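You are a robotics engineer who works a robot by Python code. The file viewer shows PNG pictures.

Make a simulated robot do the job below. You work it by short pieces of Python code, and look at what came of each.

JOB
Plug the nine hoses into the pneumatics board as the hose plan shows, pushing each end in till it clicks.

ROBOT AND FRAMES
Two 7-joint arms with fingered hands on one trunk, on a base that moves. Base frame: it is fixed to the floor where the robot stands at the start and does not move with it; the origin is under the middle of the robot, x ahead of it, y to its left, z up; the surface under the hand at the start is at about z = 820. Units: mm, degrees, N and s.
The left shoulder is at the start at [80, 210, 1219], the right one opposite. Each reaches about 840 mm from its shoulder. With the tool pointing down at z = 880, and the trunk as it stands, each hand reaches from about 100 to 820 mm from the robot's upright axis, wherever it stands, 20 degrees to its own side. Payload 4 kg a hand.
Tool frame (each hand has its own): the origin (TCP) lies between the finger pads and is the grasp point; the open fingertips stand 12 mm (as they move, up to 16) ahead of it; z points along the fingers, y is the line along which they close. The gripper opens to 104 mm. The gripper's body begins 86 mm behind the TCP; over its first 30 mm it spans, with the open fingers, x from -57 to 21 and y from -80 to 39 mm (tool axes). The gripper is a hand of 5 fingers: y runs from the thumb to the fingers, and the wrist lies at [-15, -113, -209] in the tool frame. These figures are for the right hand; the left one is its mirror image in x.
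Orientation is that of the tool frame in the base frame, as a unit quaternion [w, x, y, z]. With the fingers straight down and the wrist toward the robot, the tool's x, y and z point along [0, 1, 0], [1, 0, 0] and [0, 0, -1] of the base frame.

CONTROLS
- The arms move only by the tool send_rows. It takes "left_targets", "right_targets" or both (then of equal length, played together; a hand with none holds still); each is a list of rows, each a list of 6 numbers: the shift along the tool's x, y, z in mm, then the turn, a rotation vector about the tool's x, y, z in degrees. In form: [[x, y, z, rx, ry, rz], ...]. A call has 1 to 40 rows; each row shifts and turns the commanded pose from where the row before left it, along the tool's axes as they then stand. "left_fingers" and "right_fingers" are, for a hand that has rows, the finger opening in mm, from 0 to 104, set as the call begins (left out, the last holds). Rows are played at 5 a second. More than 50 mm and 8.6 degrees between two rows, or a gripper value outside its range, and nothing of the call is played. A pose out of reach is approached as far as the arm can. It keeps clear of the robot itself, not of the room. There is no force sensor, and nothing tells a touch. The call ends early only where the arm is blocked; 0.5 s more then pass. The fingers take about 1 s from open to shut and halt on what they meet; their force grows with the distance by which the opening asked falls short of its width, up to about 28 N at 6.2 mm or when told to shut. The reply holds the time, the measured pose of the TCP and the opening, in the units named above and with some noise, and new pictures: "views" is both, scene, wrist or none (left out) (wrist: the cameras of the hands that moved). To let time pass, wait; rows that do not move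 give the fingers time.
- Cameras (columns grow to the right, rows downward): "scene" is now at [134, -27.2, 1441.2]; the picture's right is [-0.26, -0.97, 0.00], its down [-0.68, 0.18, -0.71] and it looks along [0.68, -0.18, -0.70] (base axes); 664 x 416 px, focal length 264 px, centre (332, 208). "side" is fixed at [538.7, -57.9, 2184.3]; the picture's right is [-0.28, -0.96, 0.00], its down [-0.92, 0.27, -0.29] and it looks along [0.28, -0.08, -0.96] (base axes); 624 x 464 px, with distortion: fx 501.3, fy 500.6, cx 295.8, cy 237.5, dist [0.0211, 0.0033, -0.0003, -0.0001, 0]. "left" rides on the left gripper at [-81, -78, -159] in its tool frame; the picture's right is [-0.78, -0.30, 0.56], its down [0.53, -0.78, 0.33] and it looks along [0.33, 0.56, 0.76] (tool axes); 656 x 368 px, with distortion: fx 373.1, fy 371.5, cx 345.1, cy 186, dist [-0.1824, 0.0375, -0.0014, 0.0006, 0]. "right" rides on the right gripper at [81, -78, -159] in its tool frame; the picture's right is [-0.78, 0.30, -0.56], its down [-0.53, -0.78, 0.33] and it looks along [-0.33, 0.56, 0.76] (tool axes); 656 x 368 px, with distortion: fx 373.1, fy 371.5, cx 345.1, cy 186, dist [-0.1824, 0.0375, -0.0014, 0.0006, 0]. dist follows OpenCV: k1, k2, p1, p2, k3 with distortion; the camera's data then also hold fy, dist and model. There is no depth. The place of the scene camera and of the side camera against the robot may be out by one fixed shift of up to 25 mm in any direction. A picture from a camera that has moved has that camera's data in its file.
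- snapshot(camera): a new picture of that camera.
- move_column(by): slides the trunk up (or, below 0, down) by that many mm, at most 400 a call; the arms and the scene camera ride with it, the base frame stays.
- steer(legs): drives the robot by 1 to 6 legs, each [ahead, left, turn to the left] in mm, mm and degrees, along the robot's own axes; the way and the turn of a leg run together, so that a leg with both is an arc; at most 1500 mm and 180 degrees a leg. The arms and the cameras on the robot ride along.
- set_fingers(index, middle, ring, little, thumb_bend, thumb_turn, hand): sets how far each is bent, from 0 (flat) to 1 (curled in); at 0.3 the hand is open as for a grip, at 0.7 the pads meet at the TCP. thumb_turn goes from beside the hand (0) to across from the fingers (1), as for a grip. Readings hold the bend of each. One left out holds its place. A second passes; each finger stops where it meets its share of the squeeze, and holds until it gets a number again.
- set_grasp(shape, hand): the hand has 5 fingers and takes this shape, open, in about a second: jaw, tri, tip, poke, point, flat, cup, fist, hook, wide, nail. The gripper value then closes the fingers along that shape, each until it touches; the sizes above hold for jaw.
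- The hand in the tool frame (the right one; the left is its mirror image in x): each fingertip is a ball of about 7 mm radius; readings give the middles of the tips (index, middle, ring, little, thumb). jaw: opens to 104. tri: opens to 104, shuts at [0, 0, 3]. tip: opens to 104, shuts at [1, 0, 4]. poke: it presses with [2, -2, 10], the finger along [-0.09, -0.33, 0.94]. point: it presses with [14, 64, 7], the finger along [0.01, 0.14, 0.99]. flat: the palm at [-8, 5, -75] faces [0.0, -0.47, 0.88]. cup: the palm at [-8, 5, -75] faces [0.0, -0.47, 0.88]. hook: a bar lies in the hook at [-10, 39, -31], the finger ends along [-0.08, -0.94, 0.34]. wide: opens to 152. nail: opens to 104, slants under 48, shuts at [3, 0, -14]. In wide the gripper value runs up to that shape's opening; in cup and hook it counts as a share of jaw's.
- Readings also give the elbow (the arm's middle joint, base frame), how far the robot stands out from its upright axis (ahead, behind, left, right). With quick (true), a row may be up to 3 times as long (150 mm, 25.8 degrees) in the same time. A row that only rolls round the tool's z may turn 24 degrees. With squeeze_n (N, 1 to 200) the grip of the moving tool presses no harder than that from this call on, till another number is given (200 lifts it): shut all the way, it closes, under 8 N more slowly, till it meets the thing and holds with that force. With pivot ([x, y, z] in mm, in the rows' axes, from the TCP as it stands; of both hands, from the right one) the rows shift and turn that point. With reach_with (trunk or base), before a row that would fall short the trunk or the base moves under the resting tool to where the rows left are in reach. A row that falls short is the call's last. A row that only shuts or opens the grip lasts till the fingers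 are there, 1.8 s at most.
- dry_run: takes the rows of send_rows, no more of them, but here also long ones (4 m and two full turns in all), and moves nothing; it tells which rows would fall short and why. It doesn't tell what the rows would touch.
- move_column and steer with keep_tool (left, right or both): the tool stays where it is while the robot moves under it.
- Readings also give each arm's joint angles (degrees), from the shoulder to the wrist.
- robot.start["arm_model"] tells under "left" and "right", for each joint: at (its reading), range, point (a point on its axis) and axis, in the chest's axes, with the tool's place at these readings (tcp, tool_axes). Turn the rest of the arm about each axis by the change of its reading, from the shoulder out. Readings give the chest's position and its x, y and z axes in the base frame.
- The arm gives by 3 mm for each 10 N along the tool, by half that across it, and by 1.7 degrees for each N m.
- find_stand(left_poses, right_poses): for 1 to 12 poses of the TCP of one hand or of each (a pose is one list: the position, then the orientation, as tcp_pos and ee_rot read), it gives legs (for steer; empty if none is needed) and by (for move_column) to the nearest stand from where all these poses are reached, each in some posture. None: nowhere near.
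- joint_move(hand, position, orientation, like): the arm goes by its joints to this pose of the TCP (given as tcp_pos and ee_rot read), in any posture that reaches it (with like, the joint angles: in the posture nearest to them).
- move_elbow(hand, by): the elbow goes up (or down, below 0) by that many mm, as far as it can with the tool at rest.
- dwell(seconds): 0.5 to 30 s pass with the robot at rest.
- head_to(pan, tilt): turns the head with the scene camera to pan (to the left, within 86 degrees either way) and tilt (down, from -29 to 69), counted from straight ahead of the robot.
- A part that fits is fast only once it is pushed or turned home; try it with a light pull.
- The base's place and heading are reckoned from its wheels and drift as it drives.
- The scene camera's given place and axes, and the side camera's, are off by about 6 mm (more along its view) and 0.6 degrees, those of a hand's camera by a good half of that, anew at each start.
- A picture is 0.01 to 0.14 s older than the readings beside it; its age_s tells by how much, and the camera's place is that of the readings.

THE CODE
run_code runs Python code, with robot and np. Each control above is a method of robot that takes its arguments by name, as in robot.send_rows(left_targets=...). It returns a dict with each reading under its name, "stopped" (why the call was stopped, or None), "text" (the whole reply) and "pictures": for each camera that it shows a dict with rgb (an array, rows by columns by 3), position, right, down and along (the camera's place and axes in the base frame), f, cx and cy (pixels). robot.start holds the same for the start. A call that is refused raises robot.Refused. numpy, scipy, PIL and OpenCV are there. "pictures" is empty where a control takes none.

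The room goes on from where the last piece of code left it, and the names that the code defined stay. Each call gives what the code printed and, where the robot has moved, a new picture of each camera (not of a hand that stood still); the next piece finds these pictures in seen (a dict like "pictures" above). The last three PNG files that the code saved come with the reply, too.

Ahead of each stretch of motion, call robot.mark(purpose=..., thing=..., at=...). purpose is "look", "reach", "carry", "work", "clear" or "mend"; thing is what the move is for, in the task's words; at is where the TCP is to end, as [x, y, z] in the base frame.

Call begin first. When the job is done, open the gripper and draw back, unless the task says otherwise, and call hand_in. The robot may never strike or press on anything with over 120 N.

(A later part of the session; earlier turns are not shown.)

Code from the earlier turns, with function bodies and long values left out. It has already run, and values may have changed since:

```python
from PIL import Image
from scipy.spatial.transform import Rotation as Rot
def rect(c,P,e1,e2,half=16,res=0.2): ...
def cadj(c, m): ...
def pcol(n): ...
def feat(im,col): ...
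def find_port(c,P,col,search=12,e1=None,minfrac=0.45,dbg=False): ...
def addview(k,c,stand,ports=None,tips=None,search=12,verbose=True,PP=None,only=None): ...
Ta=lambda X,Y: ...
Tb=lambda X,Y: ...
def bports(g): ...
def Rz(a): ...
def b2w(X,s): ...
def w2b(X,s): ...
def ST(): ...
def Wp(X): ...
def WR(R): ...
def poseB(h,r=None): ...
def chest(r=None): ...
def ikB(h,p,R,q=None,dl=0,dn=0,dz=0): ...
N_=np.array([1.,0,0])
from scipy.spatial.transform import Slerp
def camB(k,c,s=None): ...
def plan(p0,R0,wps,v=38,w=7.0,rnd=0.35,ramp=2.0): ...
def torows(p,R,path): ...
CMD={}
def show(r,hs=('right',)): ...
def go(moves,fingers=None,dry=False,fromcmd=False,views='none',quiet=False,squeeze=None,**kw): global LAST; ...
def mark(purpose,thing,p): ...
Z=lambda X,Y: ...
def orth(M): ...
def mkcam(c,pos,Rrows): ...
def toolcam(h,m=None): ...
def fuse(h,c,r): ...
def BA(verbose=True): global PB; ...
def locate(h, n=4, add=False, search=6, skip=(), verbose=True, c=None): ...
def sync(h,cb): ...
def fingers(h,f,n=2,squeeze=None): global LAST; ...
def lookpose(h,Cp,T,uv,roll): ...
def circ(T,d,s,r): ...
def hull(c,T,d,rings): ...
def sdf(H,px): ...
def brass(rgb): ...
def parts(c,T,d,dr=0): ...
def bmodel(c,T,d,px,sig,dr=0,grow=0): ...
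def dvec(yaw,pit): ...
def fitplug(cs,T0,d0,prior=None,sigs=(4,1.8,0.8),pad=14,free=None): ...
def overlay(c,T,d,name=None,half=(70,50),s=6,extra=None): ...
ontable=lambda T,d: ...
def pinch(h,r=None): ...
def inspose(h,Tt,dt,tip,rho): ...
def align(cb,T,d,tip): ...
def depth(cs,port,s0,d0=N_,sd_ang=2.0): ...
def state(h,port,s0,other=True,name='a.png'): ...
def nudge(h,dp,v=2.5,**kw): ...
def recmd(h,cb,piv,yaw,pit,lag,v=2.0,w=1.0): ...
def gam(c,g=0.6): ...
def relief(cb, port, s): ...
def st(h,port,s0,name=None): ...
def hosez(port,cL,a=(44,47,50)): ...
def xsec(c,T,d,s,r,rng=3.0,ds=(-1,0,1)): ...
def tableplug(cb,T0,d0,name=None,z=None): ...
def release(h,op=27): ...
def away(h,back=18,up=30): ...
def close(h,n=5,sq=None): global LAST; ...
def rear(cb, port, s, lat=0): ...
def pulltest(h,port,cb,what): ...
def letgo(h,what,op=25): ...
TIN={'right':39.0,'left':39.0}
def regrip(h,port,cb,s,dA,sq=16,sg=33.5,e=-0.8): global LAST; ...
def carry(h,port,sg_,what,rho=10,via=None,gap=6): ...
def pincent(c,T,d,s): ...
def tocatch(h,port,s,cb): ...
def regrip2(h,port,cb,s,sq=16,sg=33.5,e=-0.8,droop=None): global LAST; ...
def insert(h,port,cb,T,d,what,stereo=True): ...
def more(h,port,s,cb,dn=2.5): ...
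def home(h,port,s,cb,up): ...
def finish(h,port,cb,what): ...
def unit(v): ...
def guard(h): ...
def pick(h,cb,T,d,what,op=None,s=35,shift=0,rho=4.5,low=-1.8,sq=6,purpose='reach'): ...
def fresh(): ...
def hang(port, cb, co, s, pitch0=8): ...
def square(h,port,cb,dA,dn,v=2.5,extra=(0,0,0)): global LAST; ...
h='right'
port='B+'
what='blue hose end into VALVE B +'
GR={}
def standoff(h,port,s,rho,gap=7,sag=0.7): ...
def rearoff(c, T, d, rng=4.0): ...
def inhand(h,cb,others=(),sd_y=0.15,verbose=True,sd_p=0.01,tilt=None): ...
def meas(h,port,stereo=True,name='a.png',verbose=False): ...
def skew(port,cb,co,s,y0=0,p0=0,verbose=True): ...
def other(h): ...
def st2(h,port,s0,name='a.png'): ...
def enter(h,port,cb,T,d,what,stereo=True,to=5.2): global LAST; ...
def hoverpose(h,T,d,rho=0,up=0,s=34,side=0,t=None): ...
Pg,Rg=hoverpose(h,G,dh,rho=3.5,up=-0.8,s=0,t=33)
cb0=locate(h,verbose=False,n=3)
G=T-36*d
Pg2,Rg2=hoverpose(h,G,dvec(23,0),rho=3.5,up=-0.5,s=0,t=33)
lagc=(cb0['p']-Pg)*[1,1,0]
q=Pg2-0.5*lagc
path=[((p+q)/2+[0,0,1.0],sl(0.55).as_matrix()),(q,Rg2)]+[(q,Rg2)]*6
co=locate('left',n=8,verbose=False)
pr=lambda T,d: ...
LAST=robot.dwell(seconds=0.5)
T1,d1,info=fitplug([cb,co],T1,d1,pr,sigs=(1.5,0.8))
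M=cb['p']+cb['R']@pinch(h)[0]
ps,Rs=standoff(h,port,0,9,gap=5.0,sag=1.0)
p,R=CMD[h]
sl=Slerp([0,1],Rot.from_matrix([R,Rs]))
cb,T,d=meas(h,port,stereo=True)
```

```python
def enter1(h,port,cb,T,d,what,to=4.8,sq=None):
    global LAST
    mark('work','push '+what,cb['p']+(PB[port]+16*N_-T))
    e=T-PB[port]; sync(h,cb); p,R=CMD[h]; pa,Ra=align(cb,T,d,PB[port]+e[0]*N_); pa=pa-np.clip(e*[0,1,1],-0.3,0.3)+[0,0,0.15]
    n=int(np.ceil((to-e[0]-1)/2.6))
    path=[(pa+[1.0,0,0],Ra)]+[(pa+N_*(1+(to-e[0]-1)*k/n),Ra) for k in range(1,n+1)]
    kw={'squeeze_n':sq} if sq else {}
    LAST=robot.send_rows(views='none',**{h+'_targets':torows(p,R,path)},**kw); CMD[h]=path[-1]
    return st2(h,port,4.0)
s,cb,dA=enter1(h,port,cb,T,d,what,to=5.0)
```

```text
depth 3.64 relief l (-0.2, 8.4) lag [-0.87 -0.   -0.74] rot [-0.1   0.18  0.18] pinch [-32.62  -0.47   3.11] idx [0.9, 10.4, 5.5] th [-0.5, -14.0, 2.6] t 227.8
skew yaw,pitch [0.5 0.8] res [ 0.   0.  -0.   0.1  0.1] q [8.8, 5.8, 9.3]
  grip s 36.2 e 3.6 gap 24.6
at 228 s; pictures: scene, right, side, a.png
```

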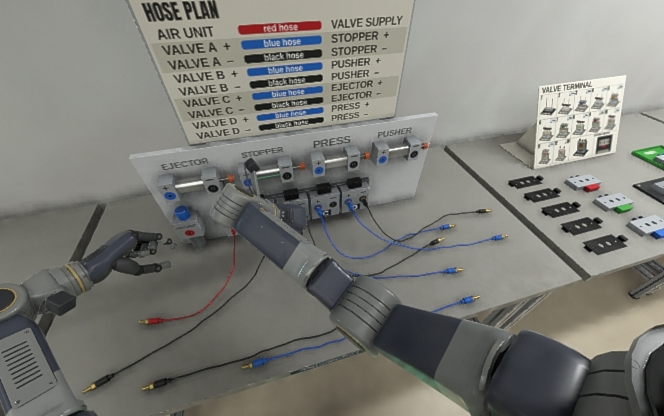

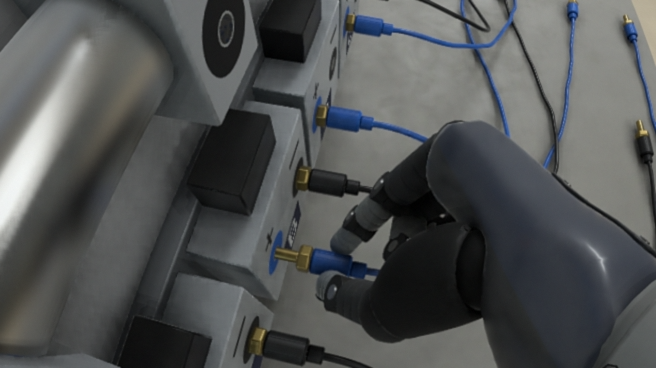

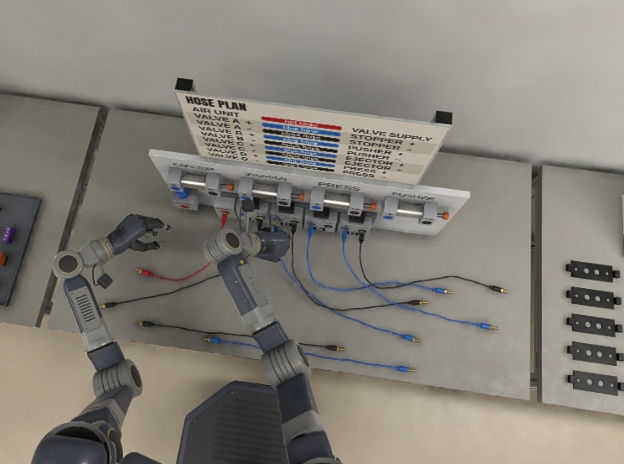

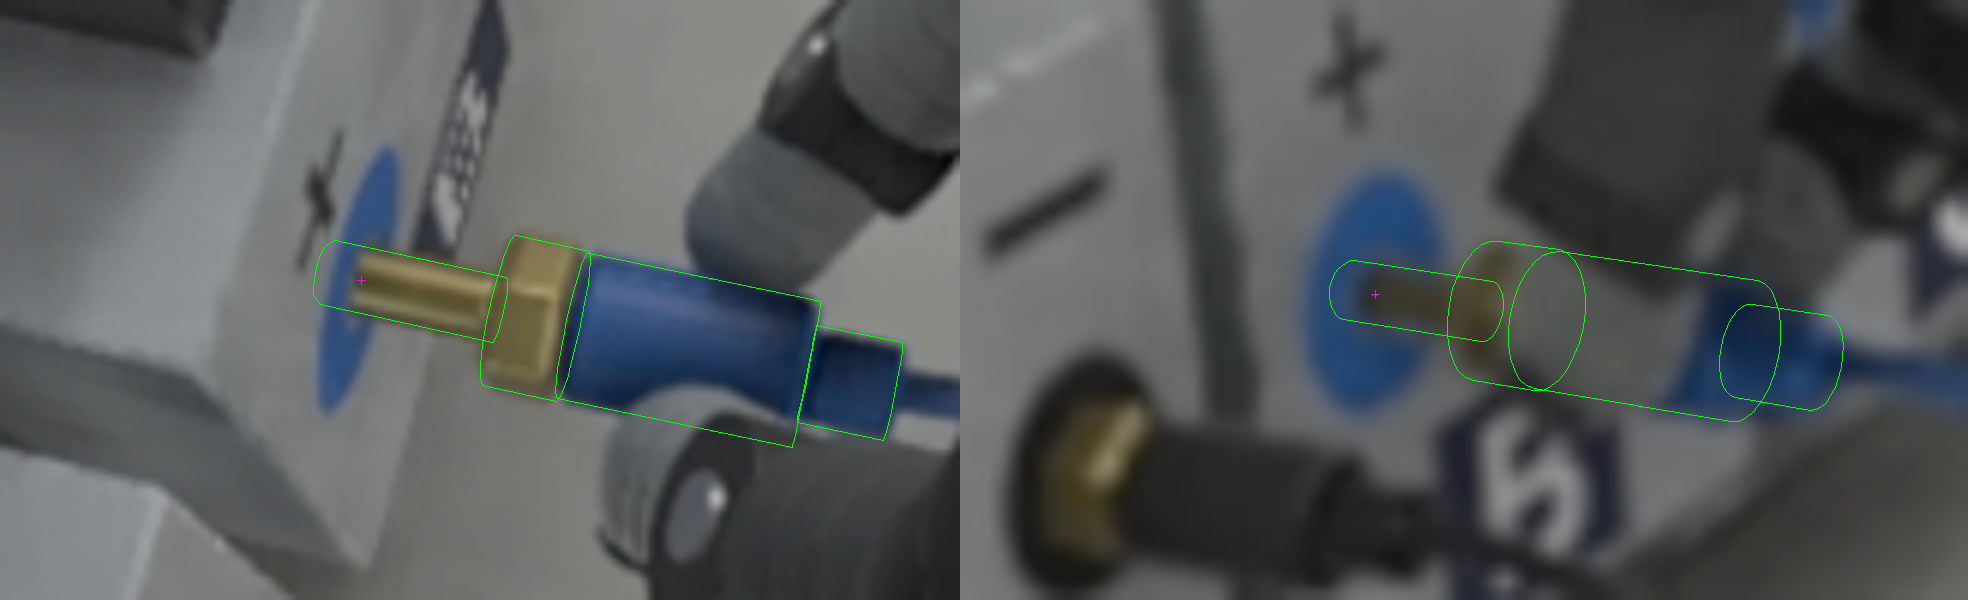

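```python
def square(h,port,cb,dA,dn,v=2.5,extra=(0,0,0),sq=None,resync=False):
    global LAST
    dR=Rot.align_vectors([N_],[dA])[0].as_matrix(); p,R=CMD[h]; lag=cb['p']-p
    dp=PB[port]+dR@(cb['p']-PB[port])-cb['p']+extra; p2=p+dp*[0,1,1]; R2=dR@R
    n=int(np.ceil((dn-0.8)/v)); path=[(p2+0.8*N_,R2)]+[(p2+N_*(0.8+(dn-0.8)*k/n),R2) for k in range(1,n+1)]
    kw={'squeeze_n':sq} if sq else {}
    LAST=robot.send_rows(views='none',**{h+'_targets':torows(p,R,path)},**kw); CMD[h]=path[-1]
square(h,port,cb,dA,10.3-s,sq=7); s,cb,dA=st2(h,port,9.5)
```

```text
depth 8.53 relief l (-0.55, 8.1) lag [-1.66 -0.11 -0.3 ] rot [-0.1   0.16  0.05] pinch [-26.91  -0.8    4.3 ] idx [0.8, 9.1, 3.8] th [-0.2, -11.8, 3.6] t 229.1
skew yaw,pitch [1.7 3.5] res [-0.7  0.7 -0.   0.3  0.6] q [5.6, 4.2, 12.2]
  grip s 35.1 e 5.9 gap 20.9
at 229 s; pictures: scene, right, side, a.png
```

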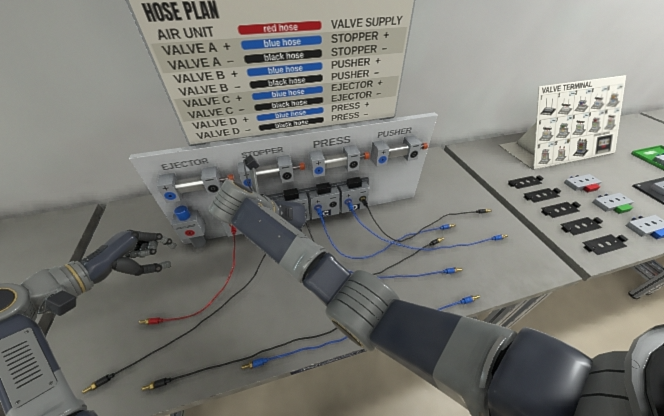

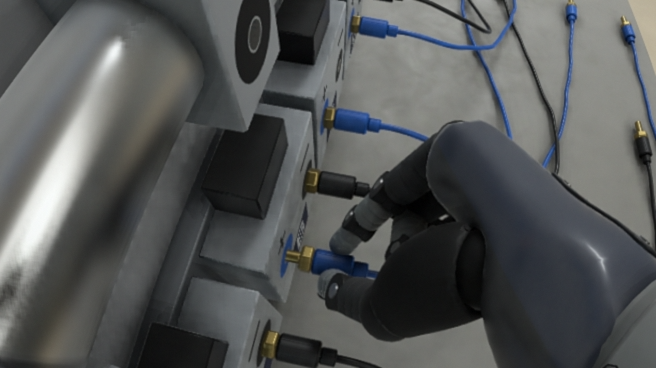

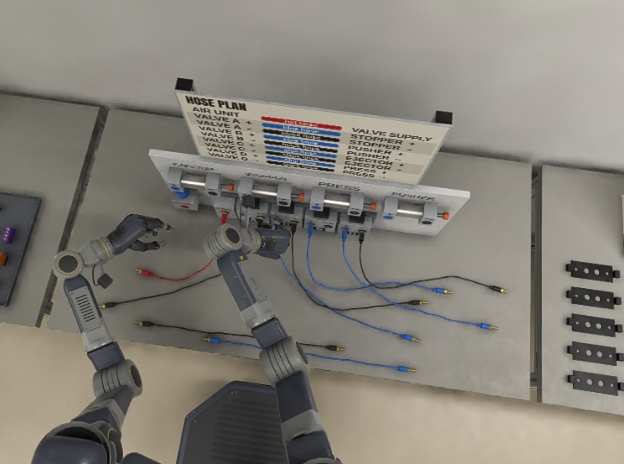

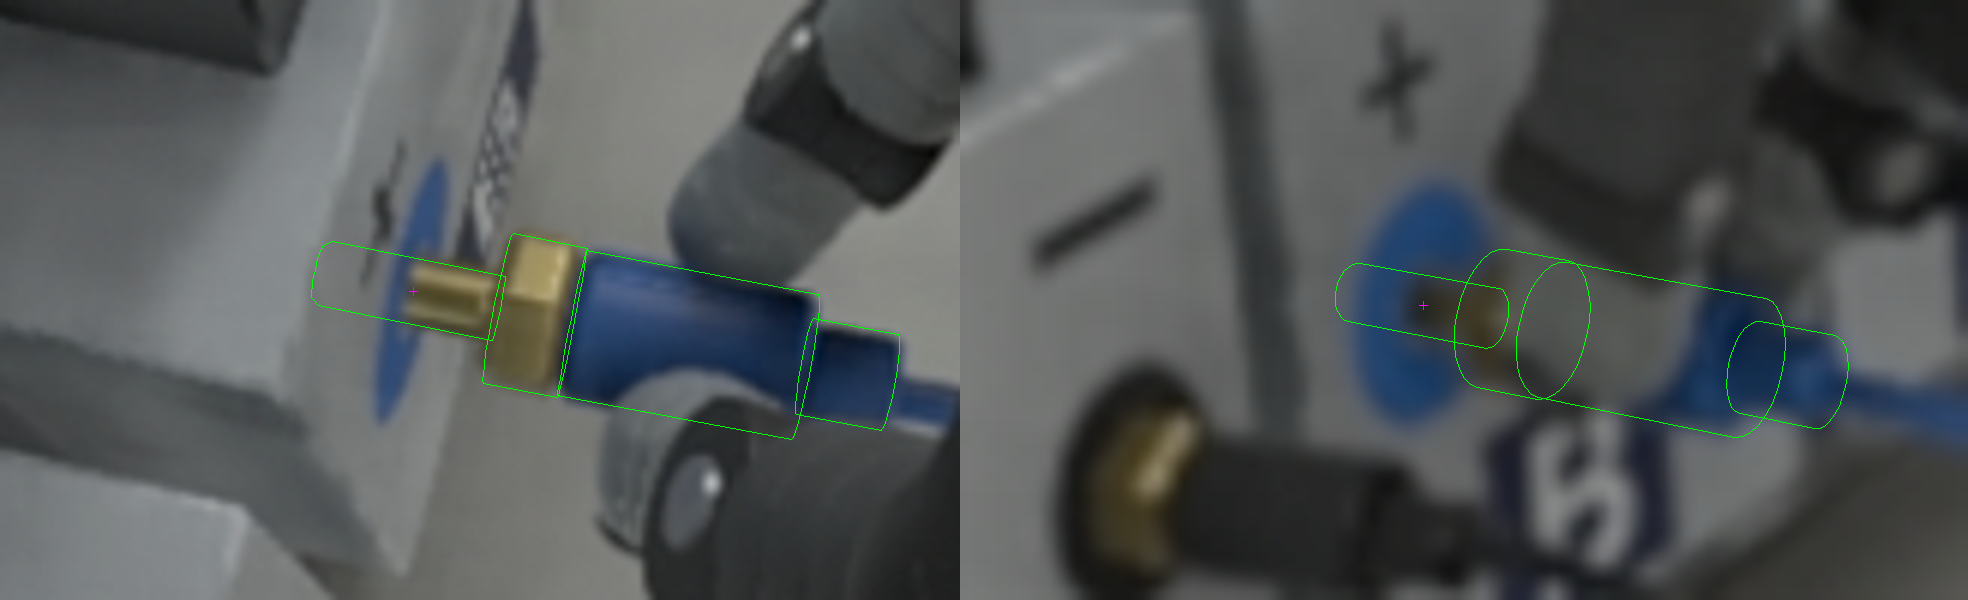

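```python
s,cb,up_=regrip2(h,port,cb,s,sg=35.0,e=-0.5)
co=locate(other(h),n=8,verbose=False); x=skew(port,cb,co,s); dA=dvec(*x); M=cb['p']+cb['R']@pinch(h)[0]; T=PB[port]+s*dA; g=(T-M)@dA; e_=(M-(T-g*dA))[2]; print('e',e_,'gap',pinch(h)[2])
if abs(e_)<2.2 and pinch(h)[2]>22:
    s,cb,rr=home(h,port,s,cb,dA[2]*(g-s))
```

```text
regrip: depth 8.7 relief (0.3, 8.6) off [-1.09  0.79 -0.54]
depth 9.47 relief l (-0.9, 8.8) lag [ 0.63 -0.06 -0.26] rot [ 0.09 -0.02 -0.02] pinch [-24.52   0.67  -1.59] idx [2.7, 9.6, 4.3] th [-0.7, -11.1, 2.4] t 232.4
skew yaw,pitch [ 0.3 -4. ] res [-0.  -0.   0.   0.  -0.7] q [12.9, 13.2, 7.0]
e -3.2961527175004903 gap 21.06323811763044
at 233 s; pictures: scene, right, side, a.png
```

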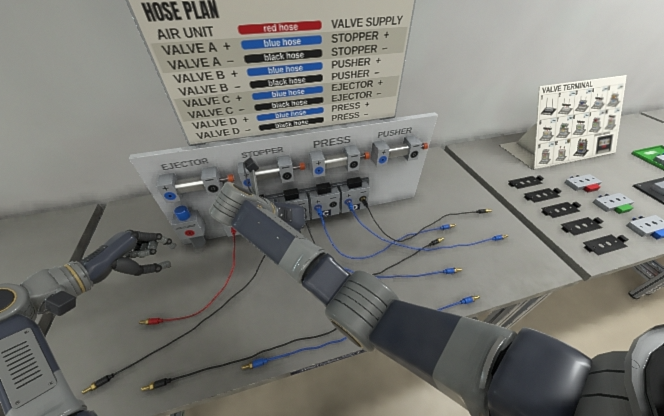

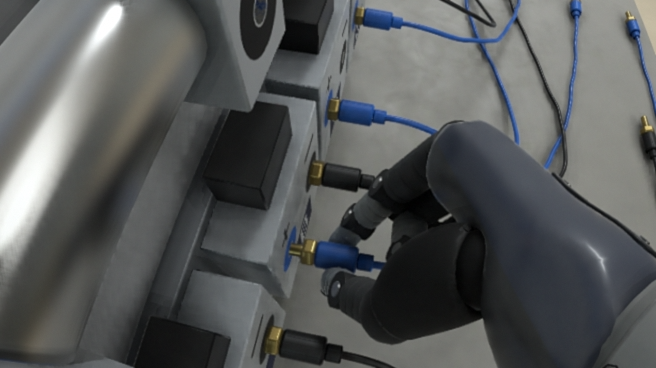

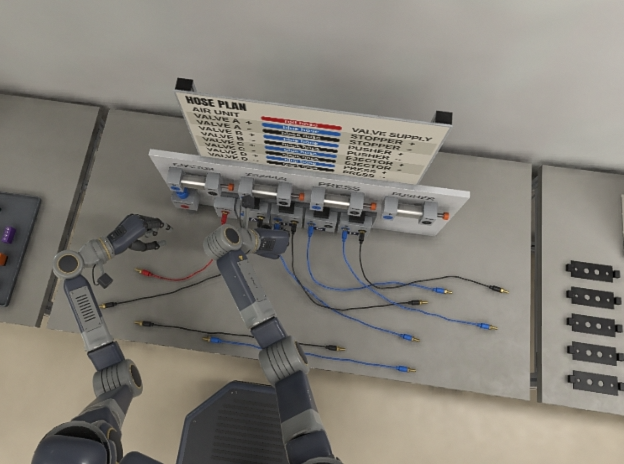

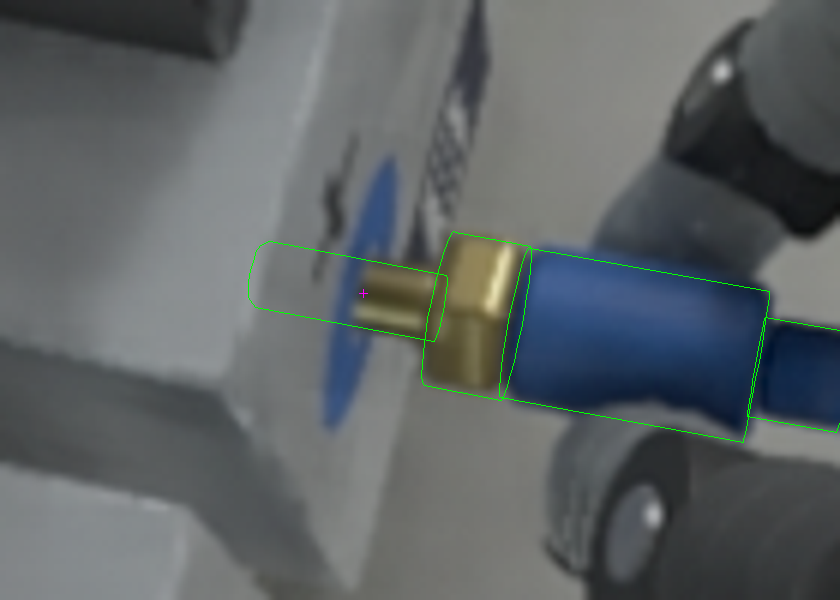

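```python
def regrip2(h,port,cb,s,sq=16,sg=34.5,e=0.0,droop=None,op=19,short=False):
    global LAST
    droop=min(0.25/max(s,3),0.11) if droop is None else droop
    tgt=PB[port]+[s-sg,0,-droop*(sg-s)+e]; m_open=np.array([-0.2*(1 if h=='right' else -1),-0.5,3.4])
    dp=tgt-(cb['p']+cb['R']@m_open); lag=cb['p']-CMD[h][0]; p,R=CMD[h]
    p1=p+[min(lag[0],0)*0.8,0,0]; p2=cb['p']+dp
    path=[(p1,R),(p1+(p2-p1)*0.2,R),(p1+(p2-p1)*0.7,R),(p2,R)] if not short else [(p1,R),(p2,R)]
    LAST=robot.send_rows(views='none',**{h+'_targets':torows(p,R,path),h+'_fingers':op}); CMD[h]=(p2,R)
    cb=locate(h,n=4,verbose=False); s,_,_=depth([cb],port,s,sd_ang=0.3)
    co=locate(other(h),n=8,verbose=False); x=skew(port,cb,co,s,0,np.degrees(droop)); dA=dvec(*x)
    Image.fromarray(np.hstack([overlay(cb,PB[port]+s*dA,dA,half=(80,50)),overlay(co,PB[port]+s*dA,dA,half=(42,25),s=12)])).save('b.png')
    if not(-4<x[1]<12 and abs(x[0])<8): raise RuntimeError('odd rest pose')
    tgt=PB[port]+(s-sg)*dA+[0,0,e]
    M=cb['p']+cb['R']@pinch(h)[0]; off=tgt-M; print('regrip: depth',round(s,1),'pinch',M-PB[port],'off',off)
    if np.abs(off).max()>4.5: raise RuntimeError('regrip off')
    p,R=CMD[h]; lag=cb['p']-p; q=p+(off*[0,1,1]+np.sign(off)*[0,0.2,0.2])*(np.abs(off)>0.45)
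    LAST=robot.send_rows(views='none',squeeze_n=sq,**{h+'_targets':torows(p,R,[(q,R)]*4),h+'_fingers':0}); CMD[h]=(q,R)
    return st2(h,port,s)
mark('mend','regrip '+what,cb['p']+[-1,-0.5,1.5])
s,cb,dA=regrip2(h,port,cb,s,droop=0.0,short=True)
```

```text
skew yaw,pitch [2.2 1.7] res [ 0.   0.  -0.   0.4  0.3] q [12.6, 12.1, 10.9]
regrip: depth 8.9 pinch [-24.08  -0.46  -0.3 ] off [-1.48 -0.53 -0.48]
depth 8.92 relief l (-1.45, 8.7) lag [-0.34 -0.14 -1.47] rot [-0.    0.02  0.02] pinch [-24.64  -0.88  -2.  ] idx [1.2, 11.8, 4.3] th [-0.2, -13.0, 3.0] t 235.6
skew yaw,pitch [2.2 0.4] res [ 0.   0.  -0.   0.4  0.1] q [12.2, 12.2, 11.5]
  grip s 33.6 e -1.8 gap 24.9
at 236 s; pictures: scene, side, b.png, a.png
```

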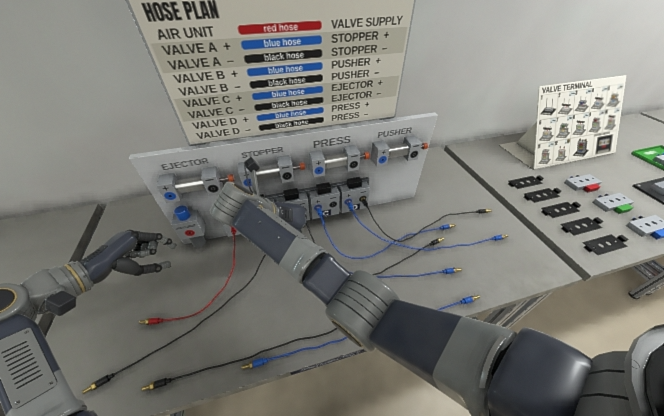

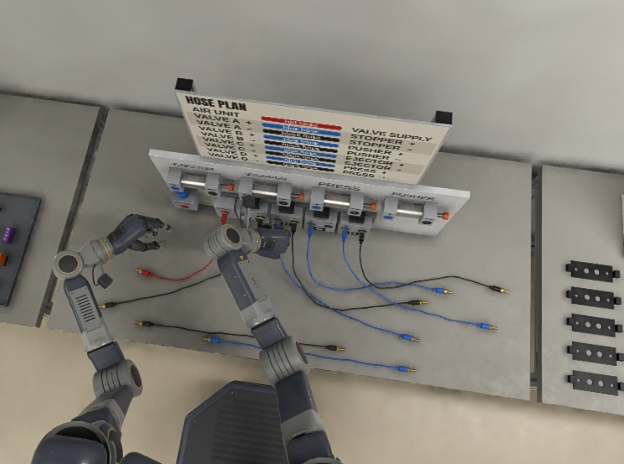

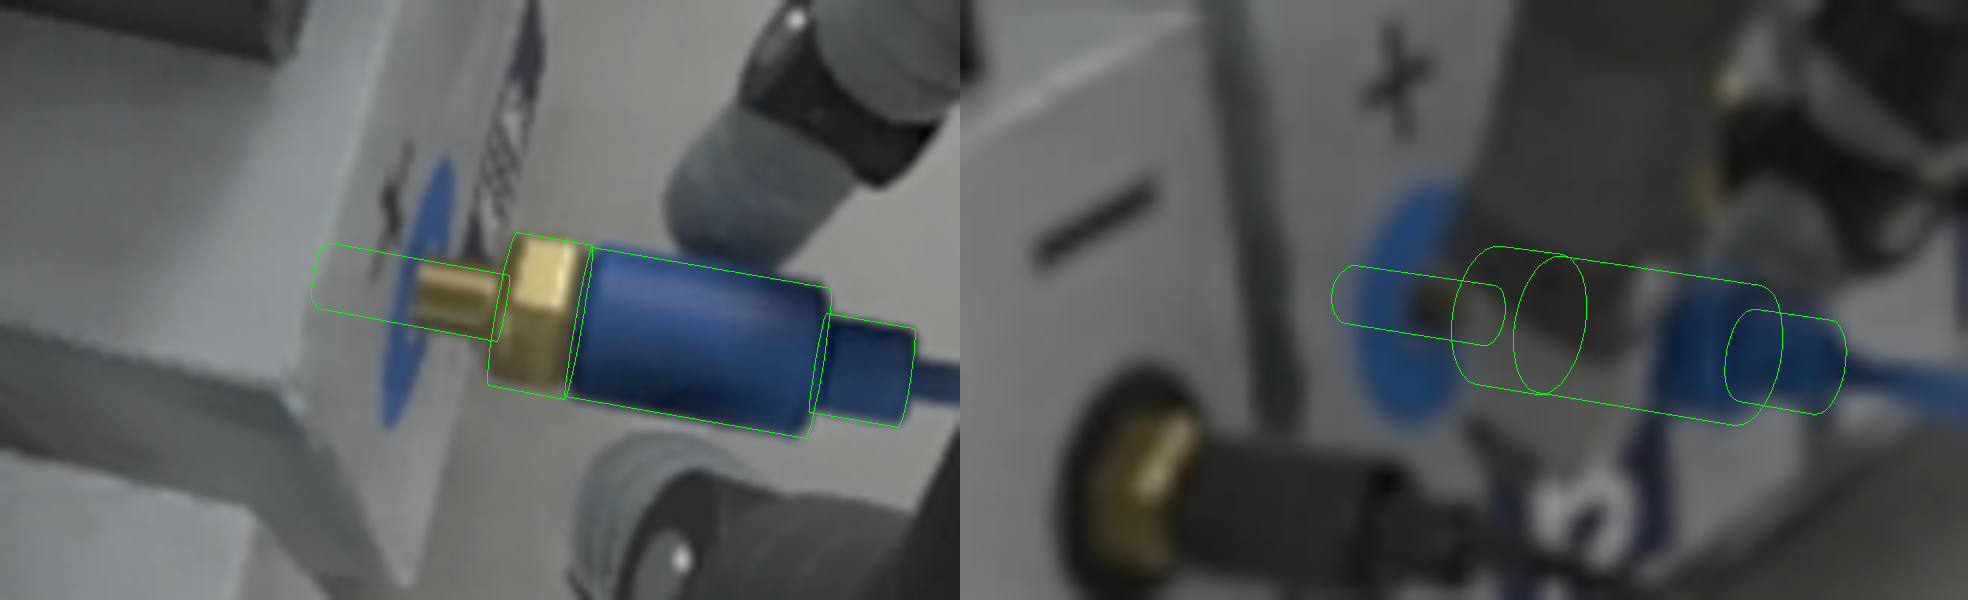

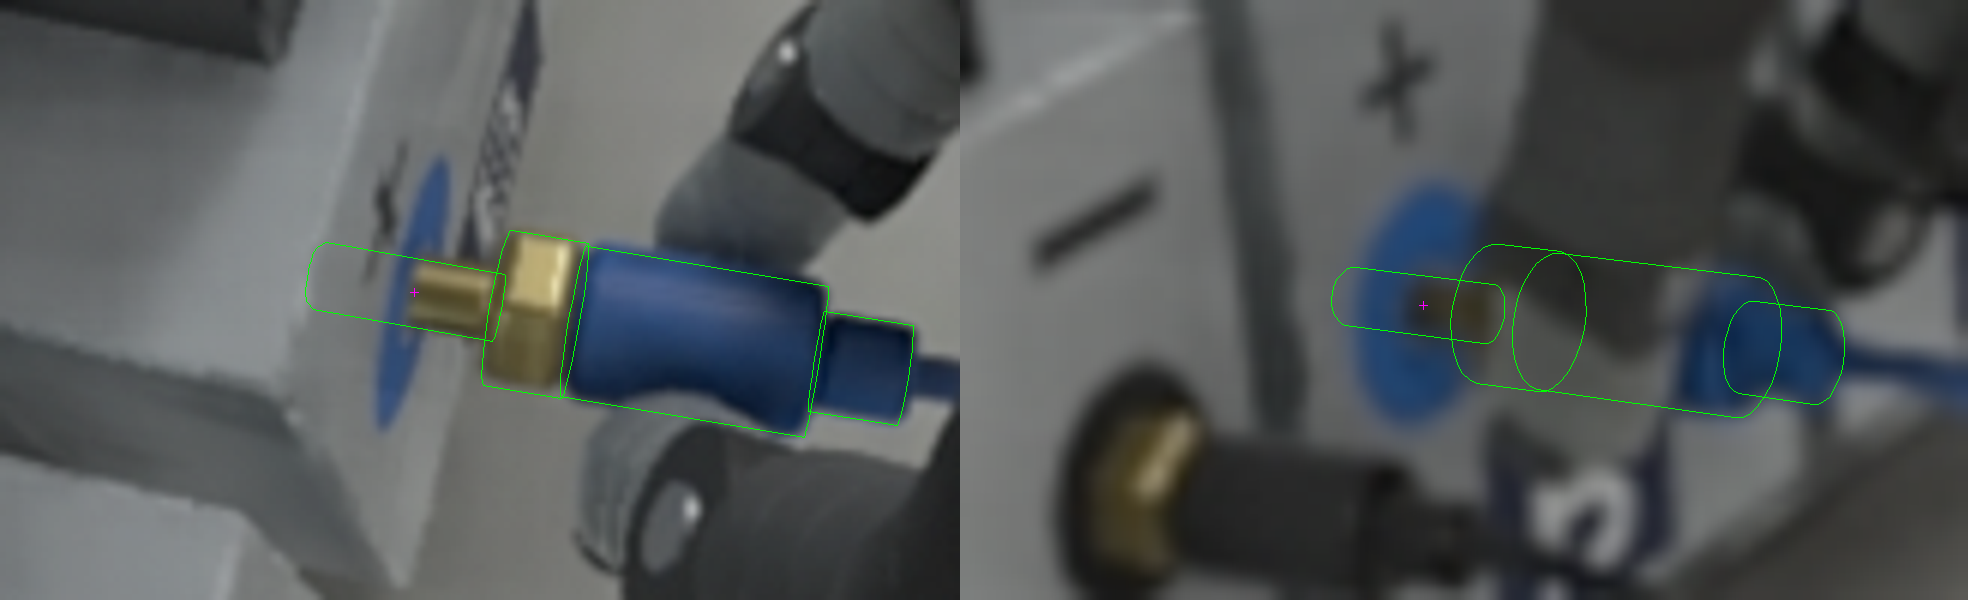

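```python
def home(h,port,s,cb,dA,over=6.8):
    sg=1 if h=='right' else -1; p,R=CMD[h]; L=(PB[port]-cb['p'])[0]
    dl,dz=np.clip(dA[1]*L,-1.5,1.5),np.clip(dA[2]*L,-2,2)
    mark('work','push '+what,cb['p']+[16-s,0,0])
    go({h:[(p+[1.5,dl,dz],R),(p+[15.8-s+over,dl+0.8*sg,dz+1.2],R)]},fromcmd=True,v=2.5,rnd=0,ramp=1,quiet=True)
    s,cb,dA=st2(h,port,14.5); rr=rear(cb,port,s+0.3); print('  rear',rr); return s,cb,dA,rr
s,cb,dA,rr=home(h,port,s,cb,dA)
```

```text
depth 11.13 relief l (-1.25, 8.8) lag [-4.34 -0.76 -2.49] rot [-0.14  0.44 -0.16] pinch [-16.8   -0.02  -2.07] idx [1.4, 9.9, 4.2] th [-3.8, -9.9, 1.9] t 237.3
skew yaw,pitch [ 1.5 -1.4] res [ 0.   0.   0.   0.3 -0.2] q [11.7, 8.5, 10.2]
  grip s 27.9 e -2.5 gap 20.6
  rear [11.4, 10.6]
at 237 s; pictures: scene, right, side, a.png
```

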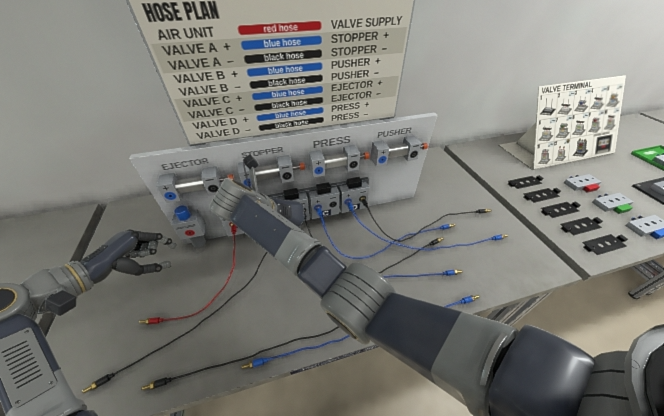

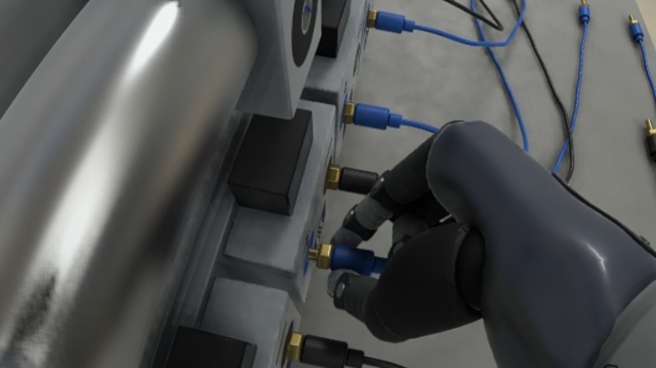

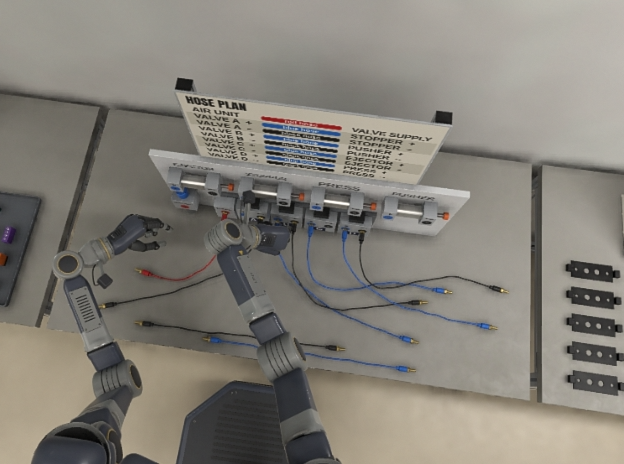

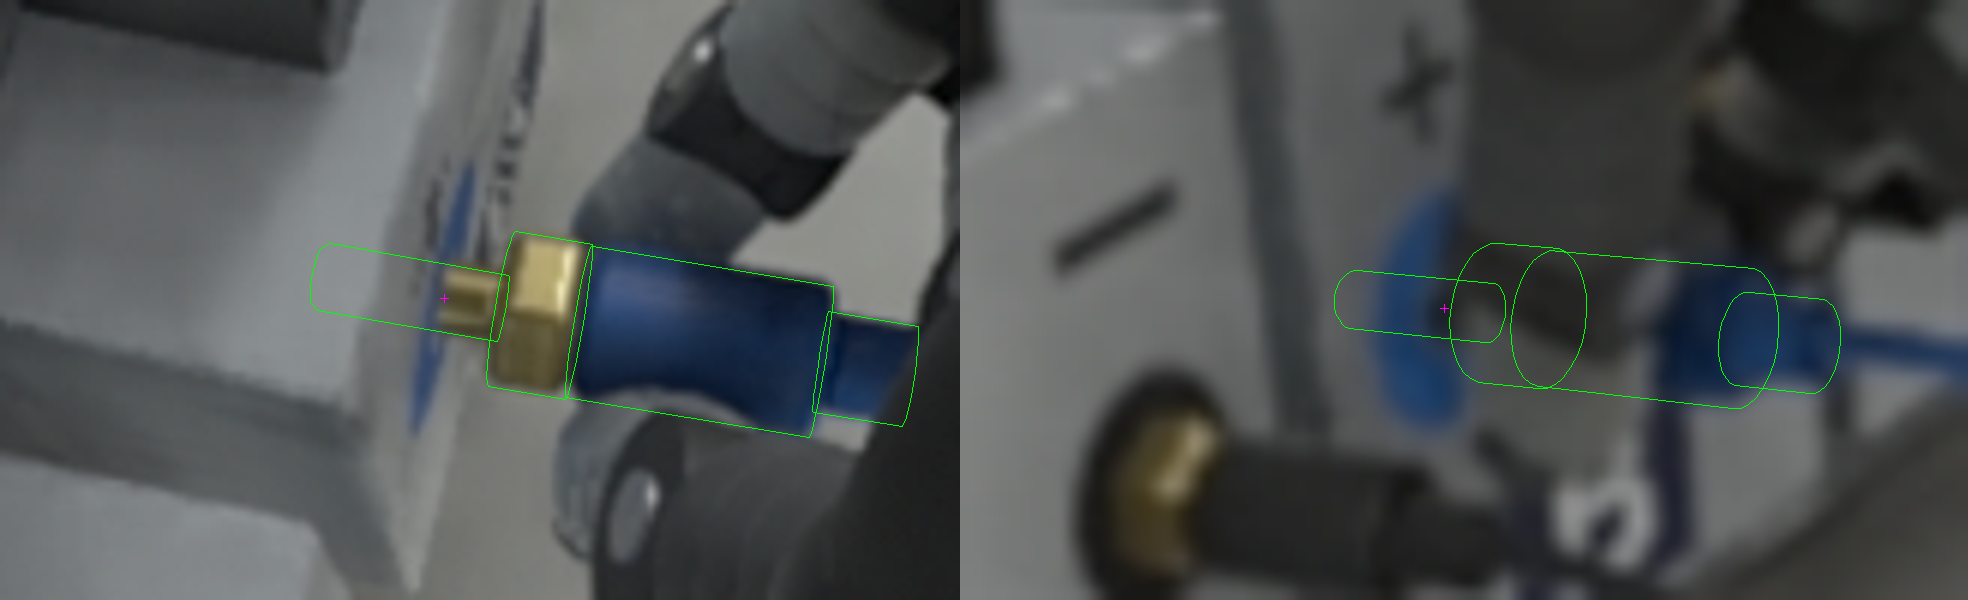

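```python
mark('mend','regrip '+what,cb['p']+[-7,0,2.5])
s,cb,dA=regrip2(h,port,cb,s,sq=20,sg=35.5,e=0.6,droop=0.005)
```

```text
skew yaw,pitch [ 0.3 -0.9] res [-0.  -0.   0.   0.  -0.2] q [11.9, 11.5, 10.4]
regrip: depth 11.1 pinch [-24.98  -0.21   0.04] off [0.56 0.09 0.95]
depth 10.53 relief l (0.85, 8.6) lag [ 1.7  -0.04  0.37] rot [ 0.04 -0.23 -0.04] pinch [-22.46   1.23   1.64] idx [1.8, 9.5, 4.8] th [-2.7, -12.9, 3.0] t 239.9
skew yaw,pitch [-1.6 -0.9] res [-0.  -0.   0.  -0.3 -0.2] q [9.4, 6.0, 10.8]
  grip s 33.0 e 1.3 gap 22.9
at 240 s; pictures: scene, right, side, b.png, a.png
```

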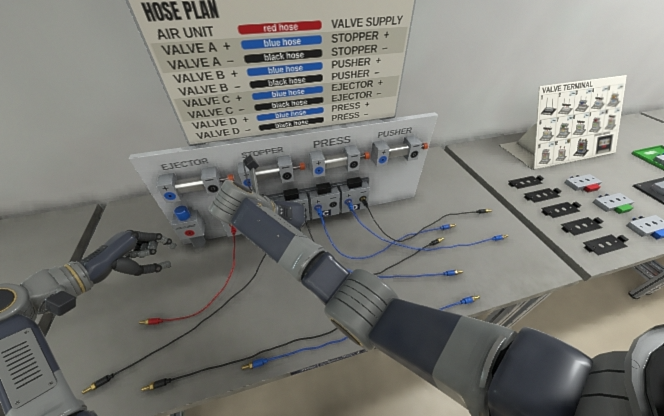

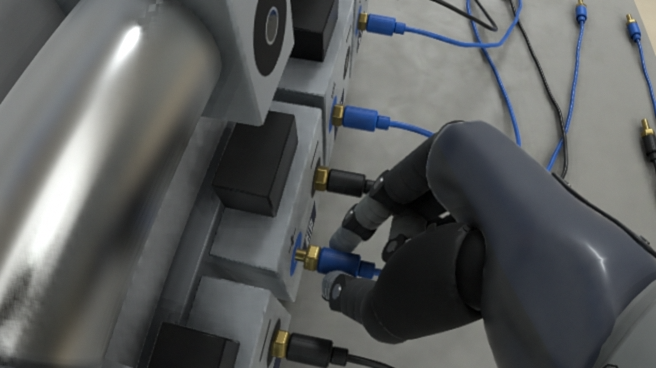

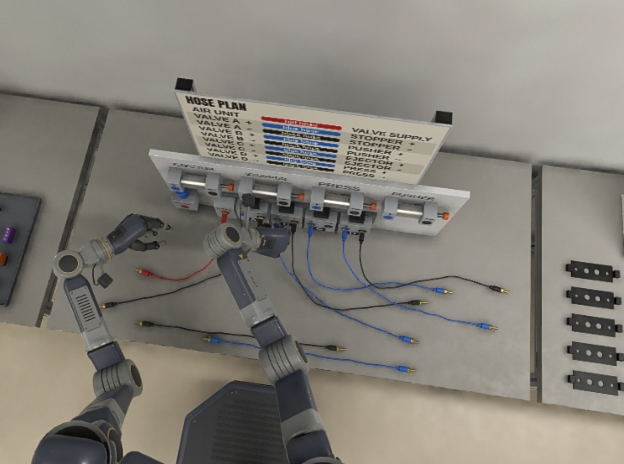

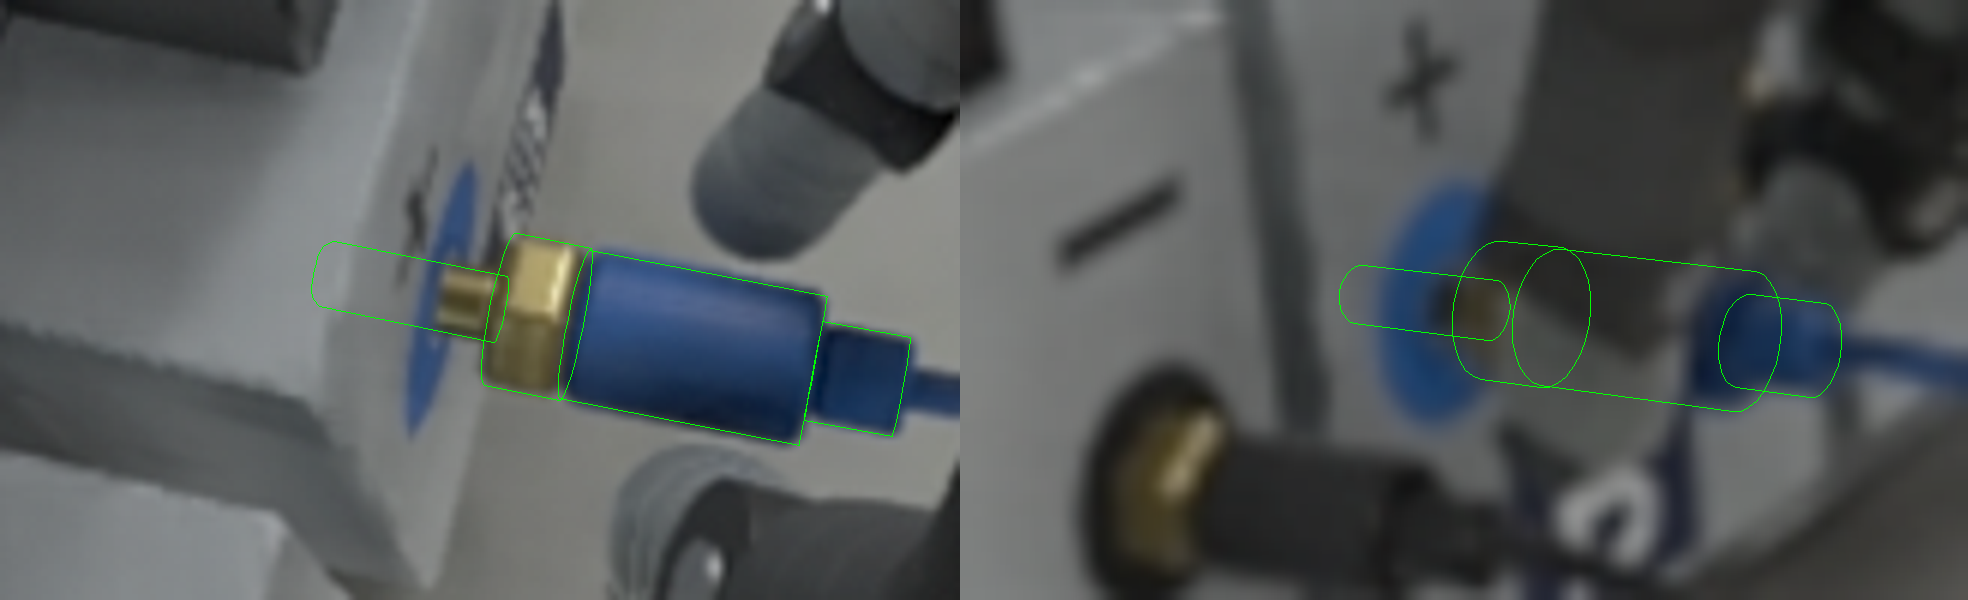

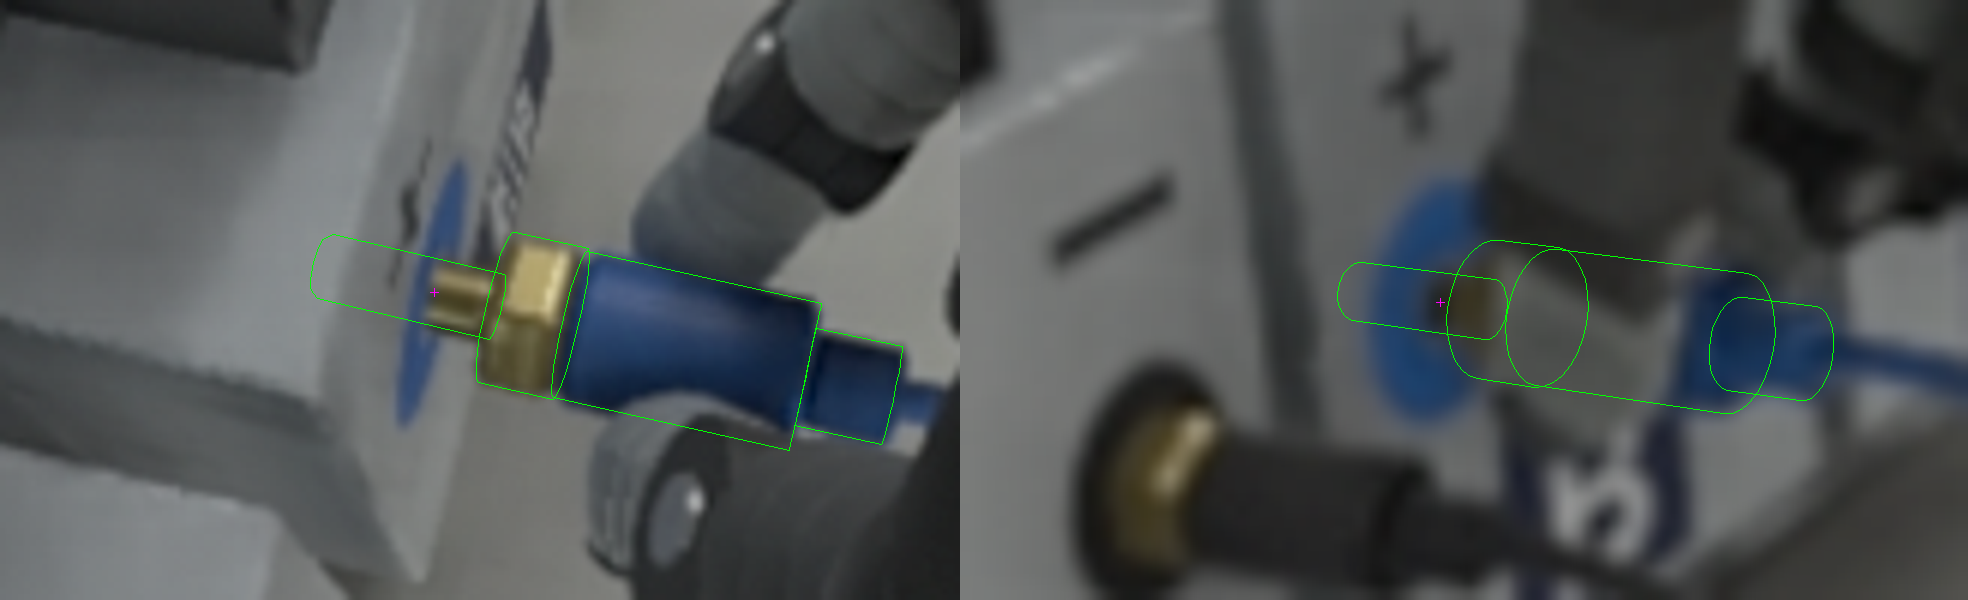

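```python
def home(h,port,s,cb,dA,over=6.8,rise=1.0):
    sg=1 if h=='right' else -1; p,R=CMD[h]; L=(PB[port]-cb['p'])[0]
    dl,dz=np.clip(dA[1]*L,-1.5,1.5),np.clip(dA[2]*L,-2,2)
    mark('work','push '+what,cb['p']+[16-s,0,0])
    go({h:[(p+[1.5,dl,dz],R),(p+[15.8-s+over,dl+0.8*sg,dz+rise],R)]},fromcmd=True,v=2.5,rnd=0,ramp=1,quiet=True)
    s,cb,dA=st2(h,port,14.5); rr=rear(cb,port,s+0.3); print('  rear',rr); return s,cb,dA,rr
s,cb,dA,rr=home(h,port,s,cb,dA,over=7.5,rise=0.6)
```

```text
depth 11.20 relief l (-0.7, 7.2) lag [-3.81 -1.16  1.93] rot [-0.12  0.14 -0.17] pinch [-16.75  -0.84   4.53] idx [0.9, 9.5, 2.8] th [-2.9, -10.8, 1.3] t 241.6
skew yaw,pitch [0.5 2.8] res [ 1.9 -1.8 -0.   0.1  0.5] q [2.8, 2.3, 14.8]
  grip s 27.7 e 5.3 gap 20.7
  rear [12.0, 11.7]
at 242 s; pictures: scene, right, side, a.png
```

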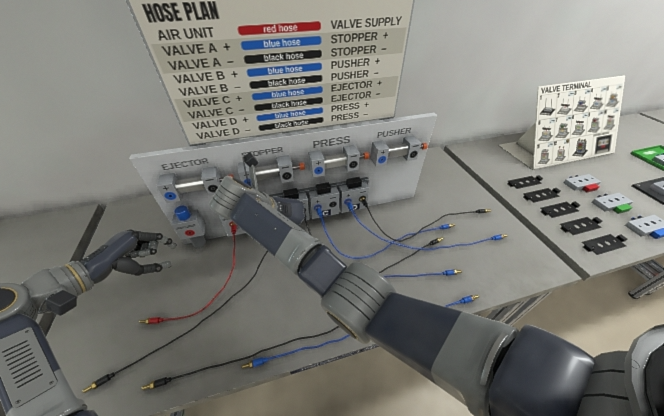

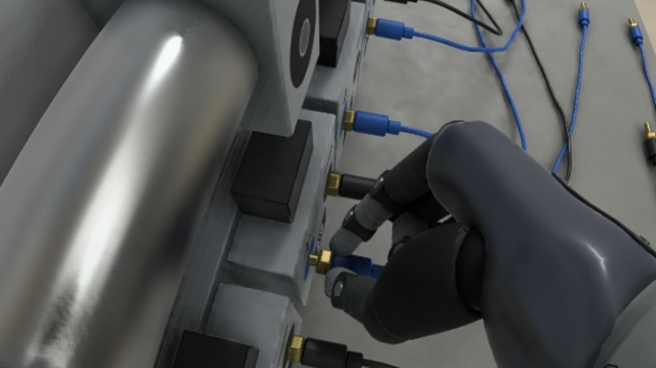

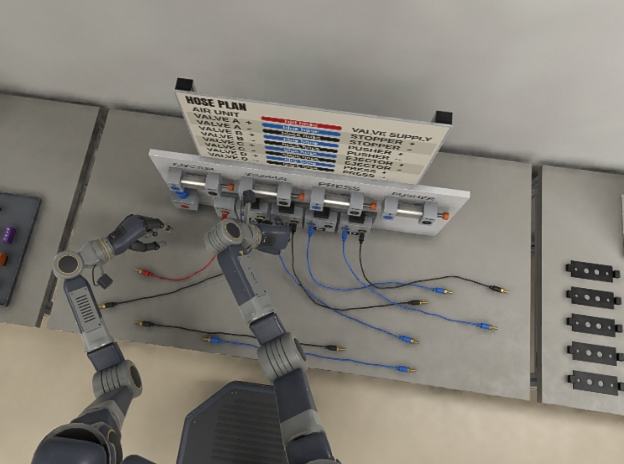

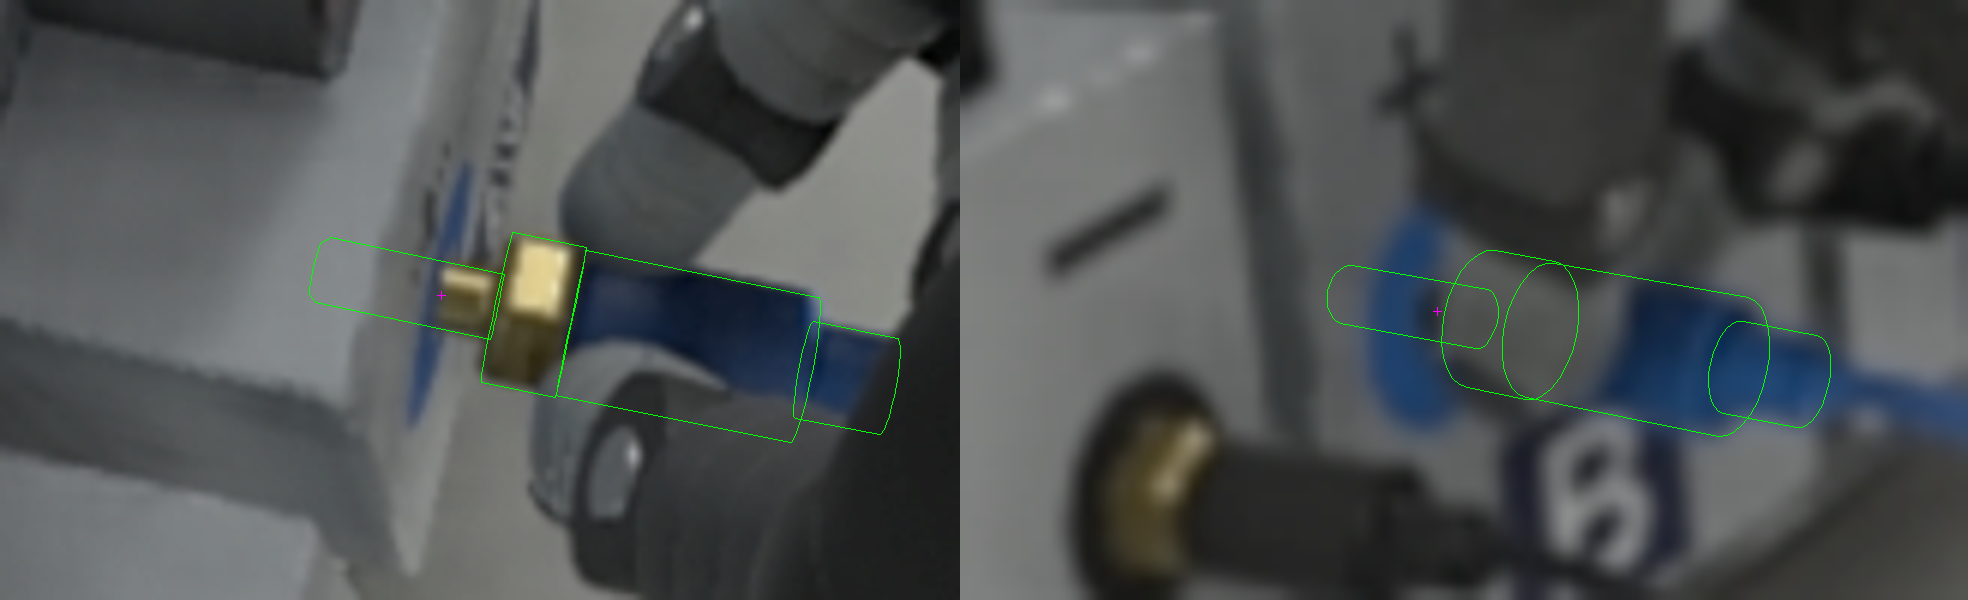

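```python
mark('mend','take '+what+' behind its shoulder',cb['p']+[-22,0,-4.5])
s,cb,dA=regrip2(h,port,cb,s,sq=12,sg=50.0,e=0.0,droop=0.01)
```

```text
skew yaw,pitch [-0.9  0.7] res [-0.  -0.   0.  -0.2  0. ] q [9.6, 10.1, 2.0]
regrip: depth 11.2 pinch [-40.4    0.37  -1.22] off [1.56 0.27 0.73]
depth 11.04 relief l (-1.75, 6.7) lag [ 0.17 -0.36  0.65] rot [ 0.03  0.02 -0.02] pinch [-37.18  -0.16   1.51] idx [1.6, 7.6, 4.6] th [0.7, -9.4, 3.2] t 244.6
skew yaw,pitch [ -0.1 -10. ] res [ 8.2 -7.7  0.1 -0.  -1.7] q [2.4, 2.1, 1.6]
  grip s 47.9 e -4.9 gap 17.1
at 245 s; pictures: scene, right, side, b.png, a.png
```

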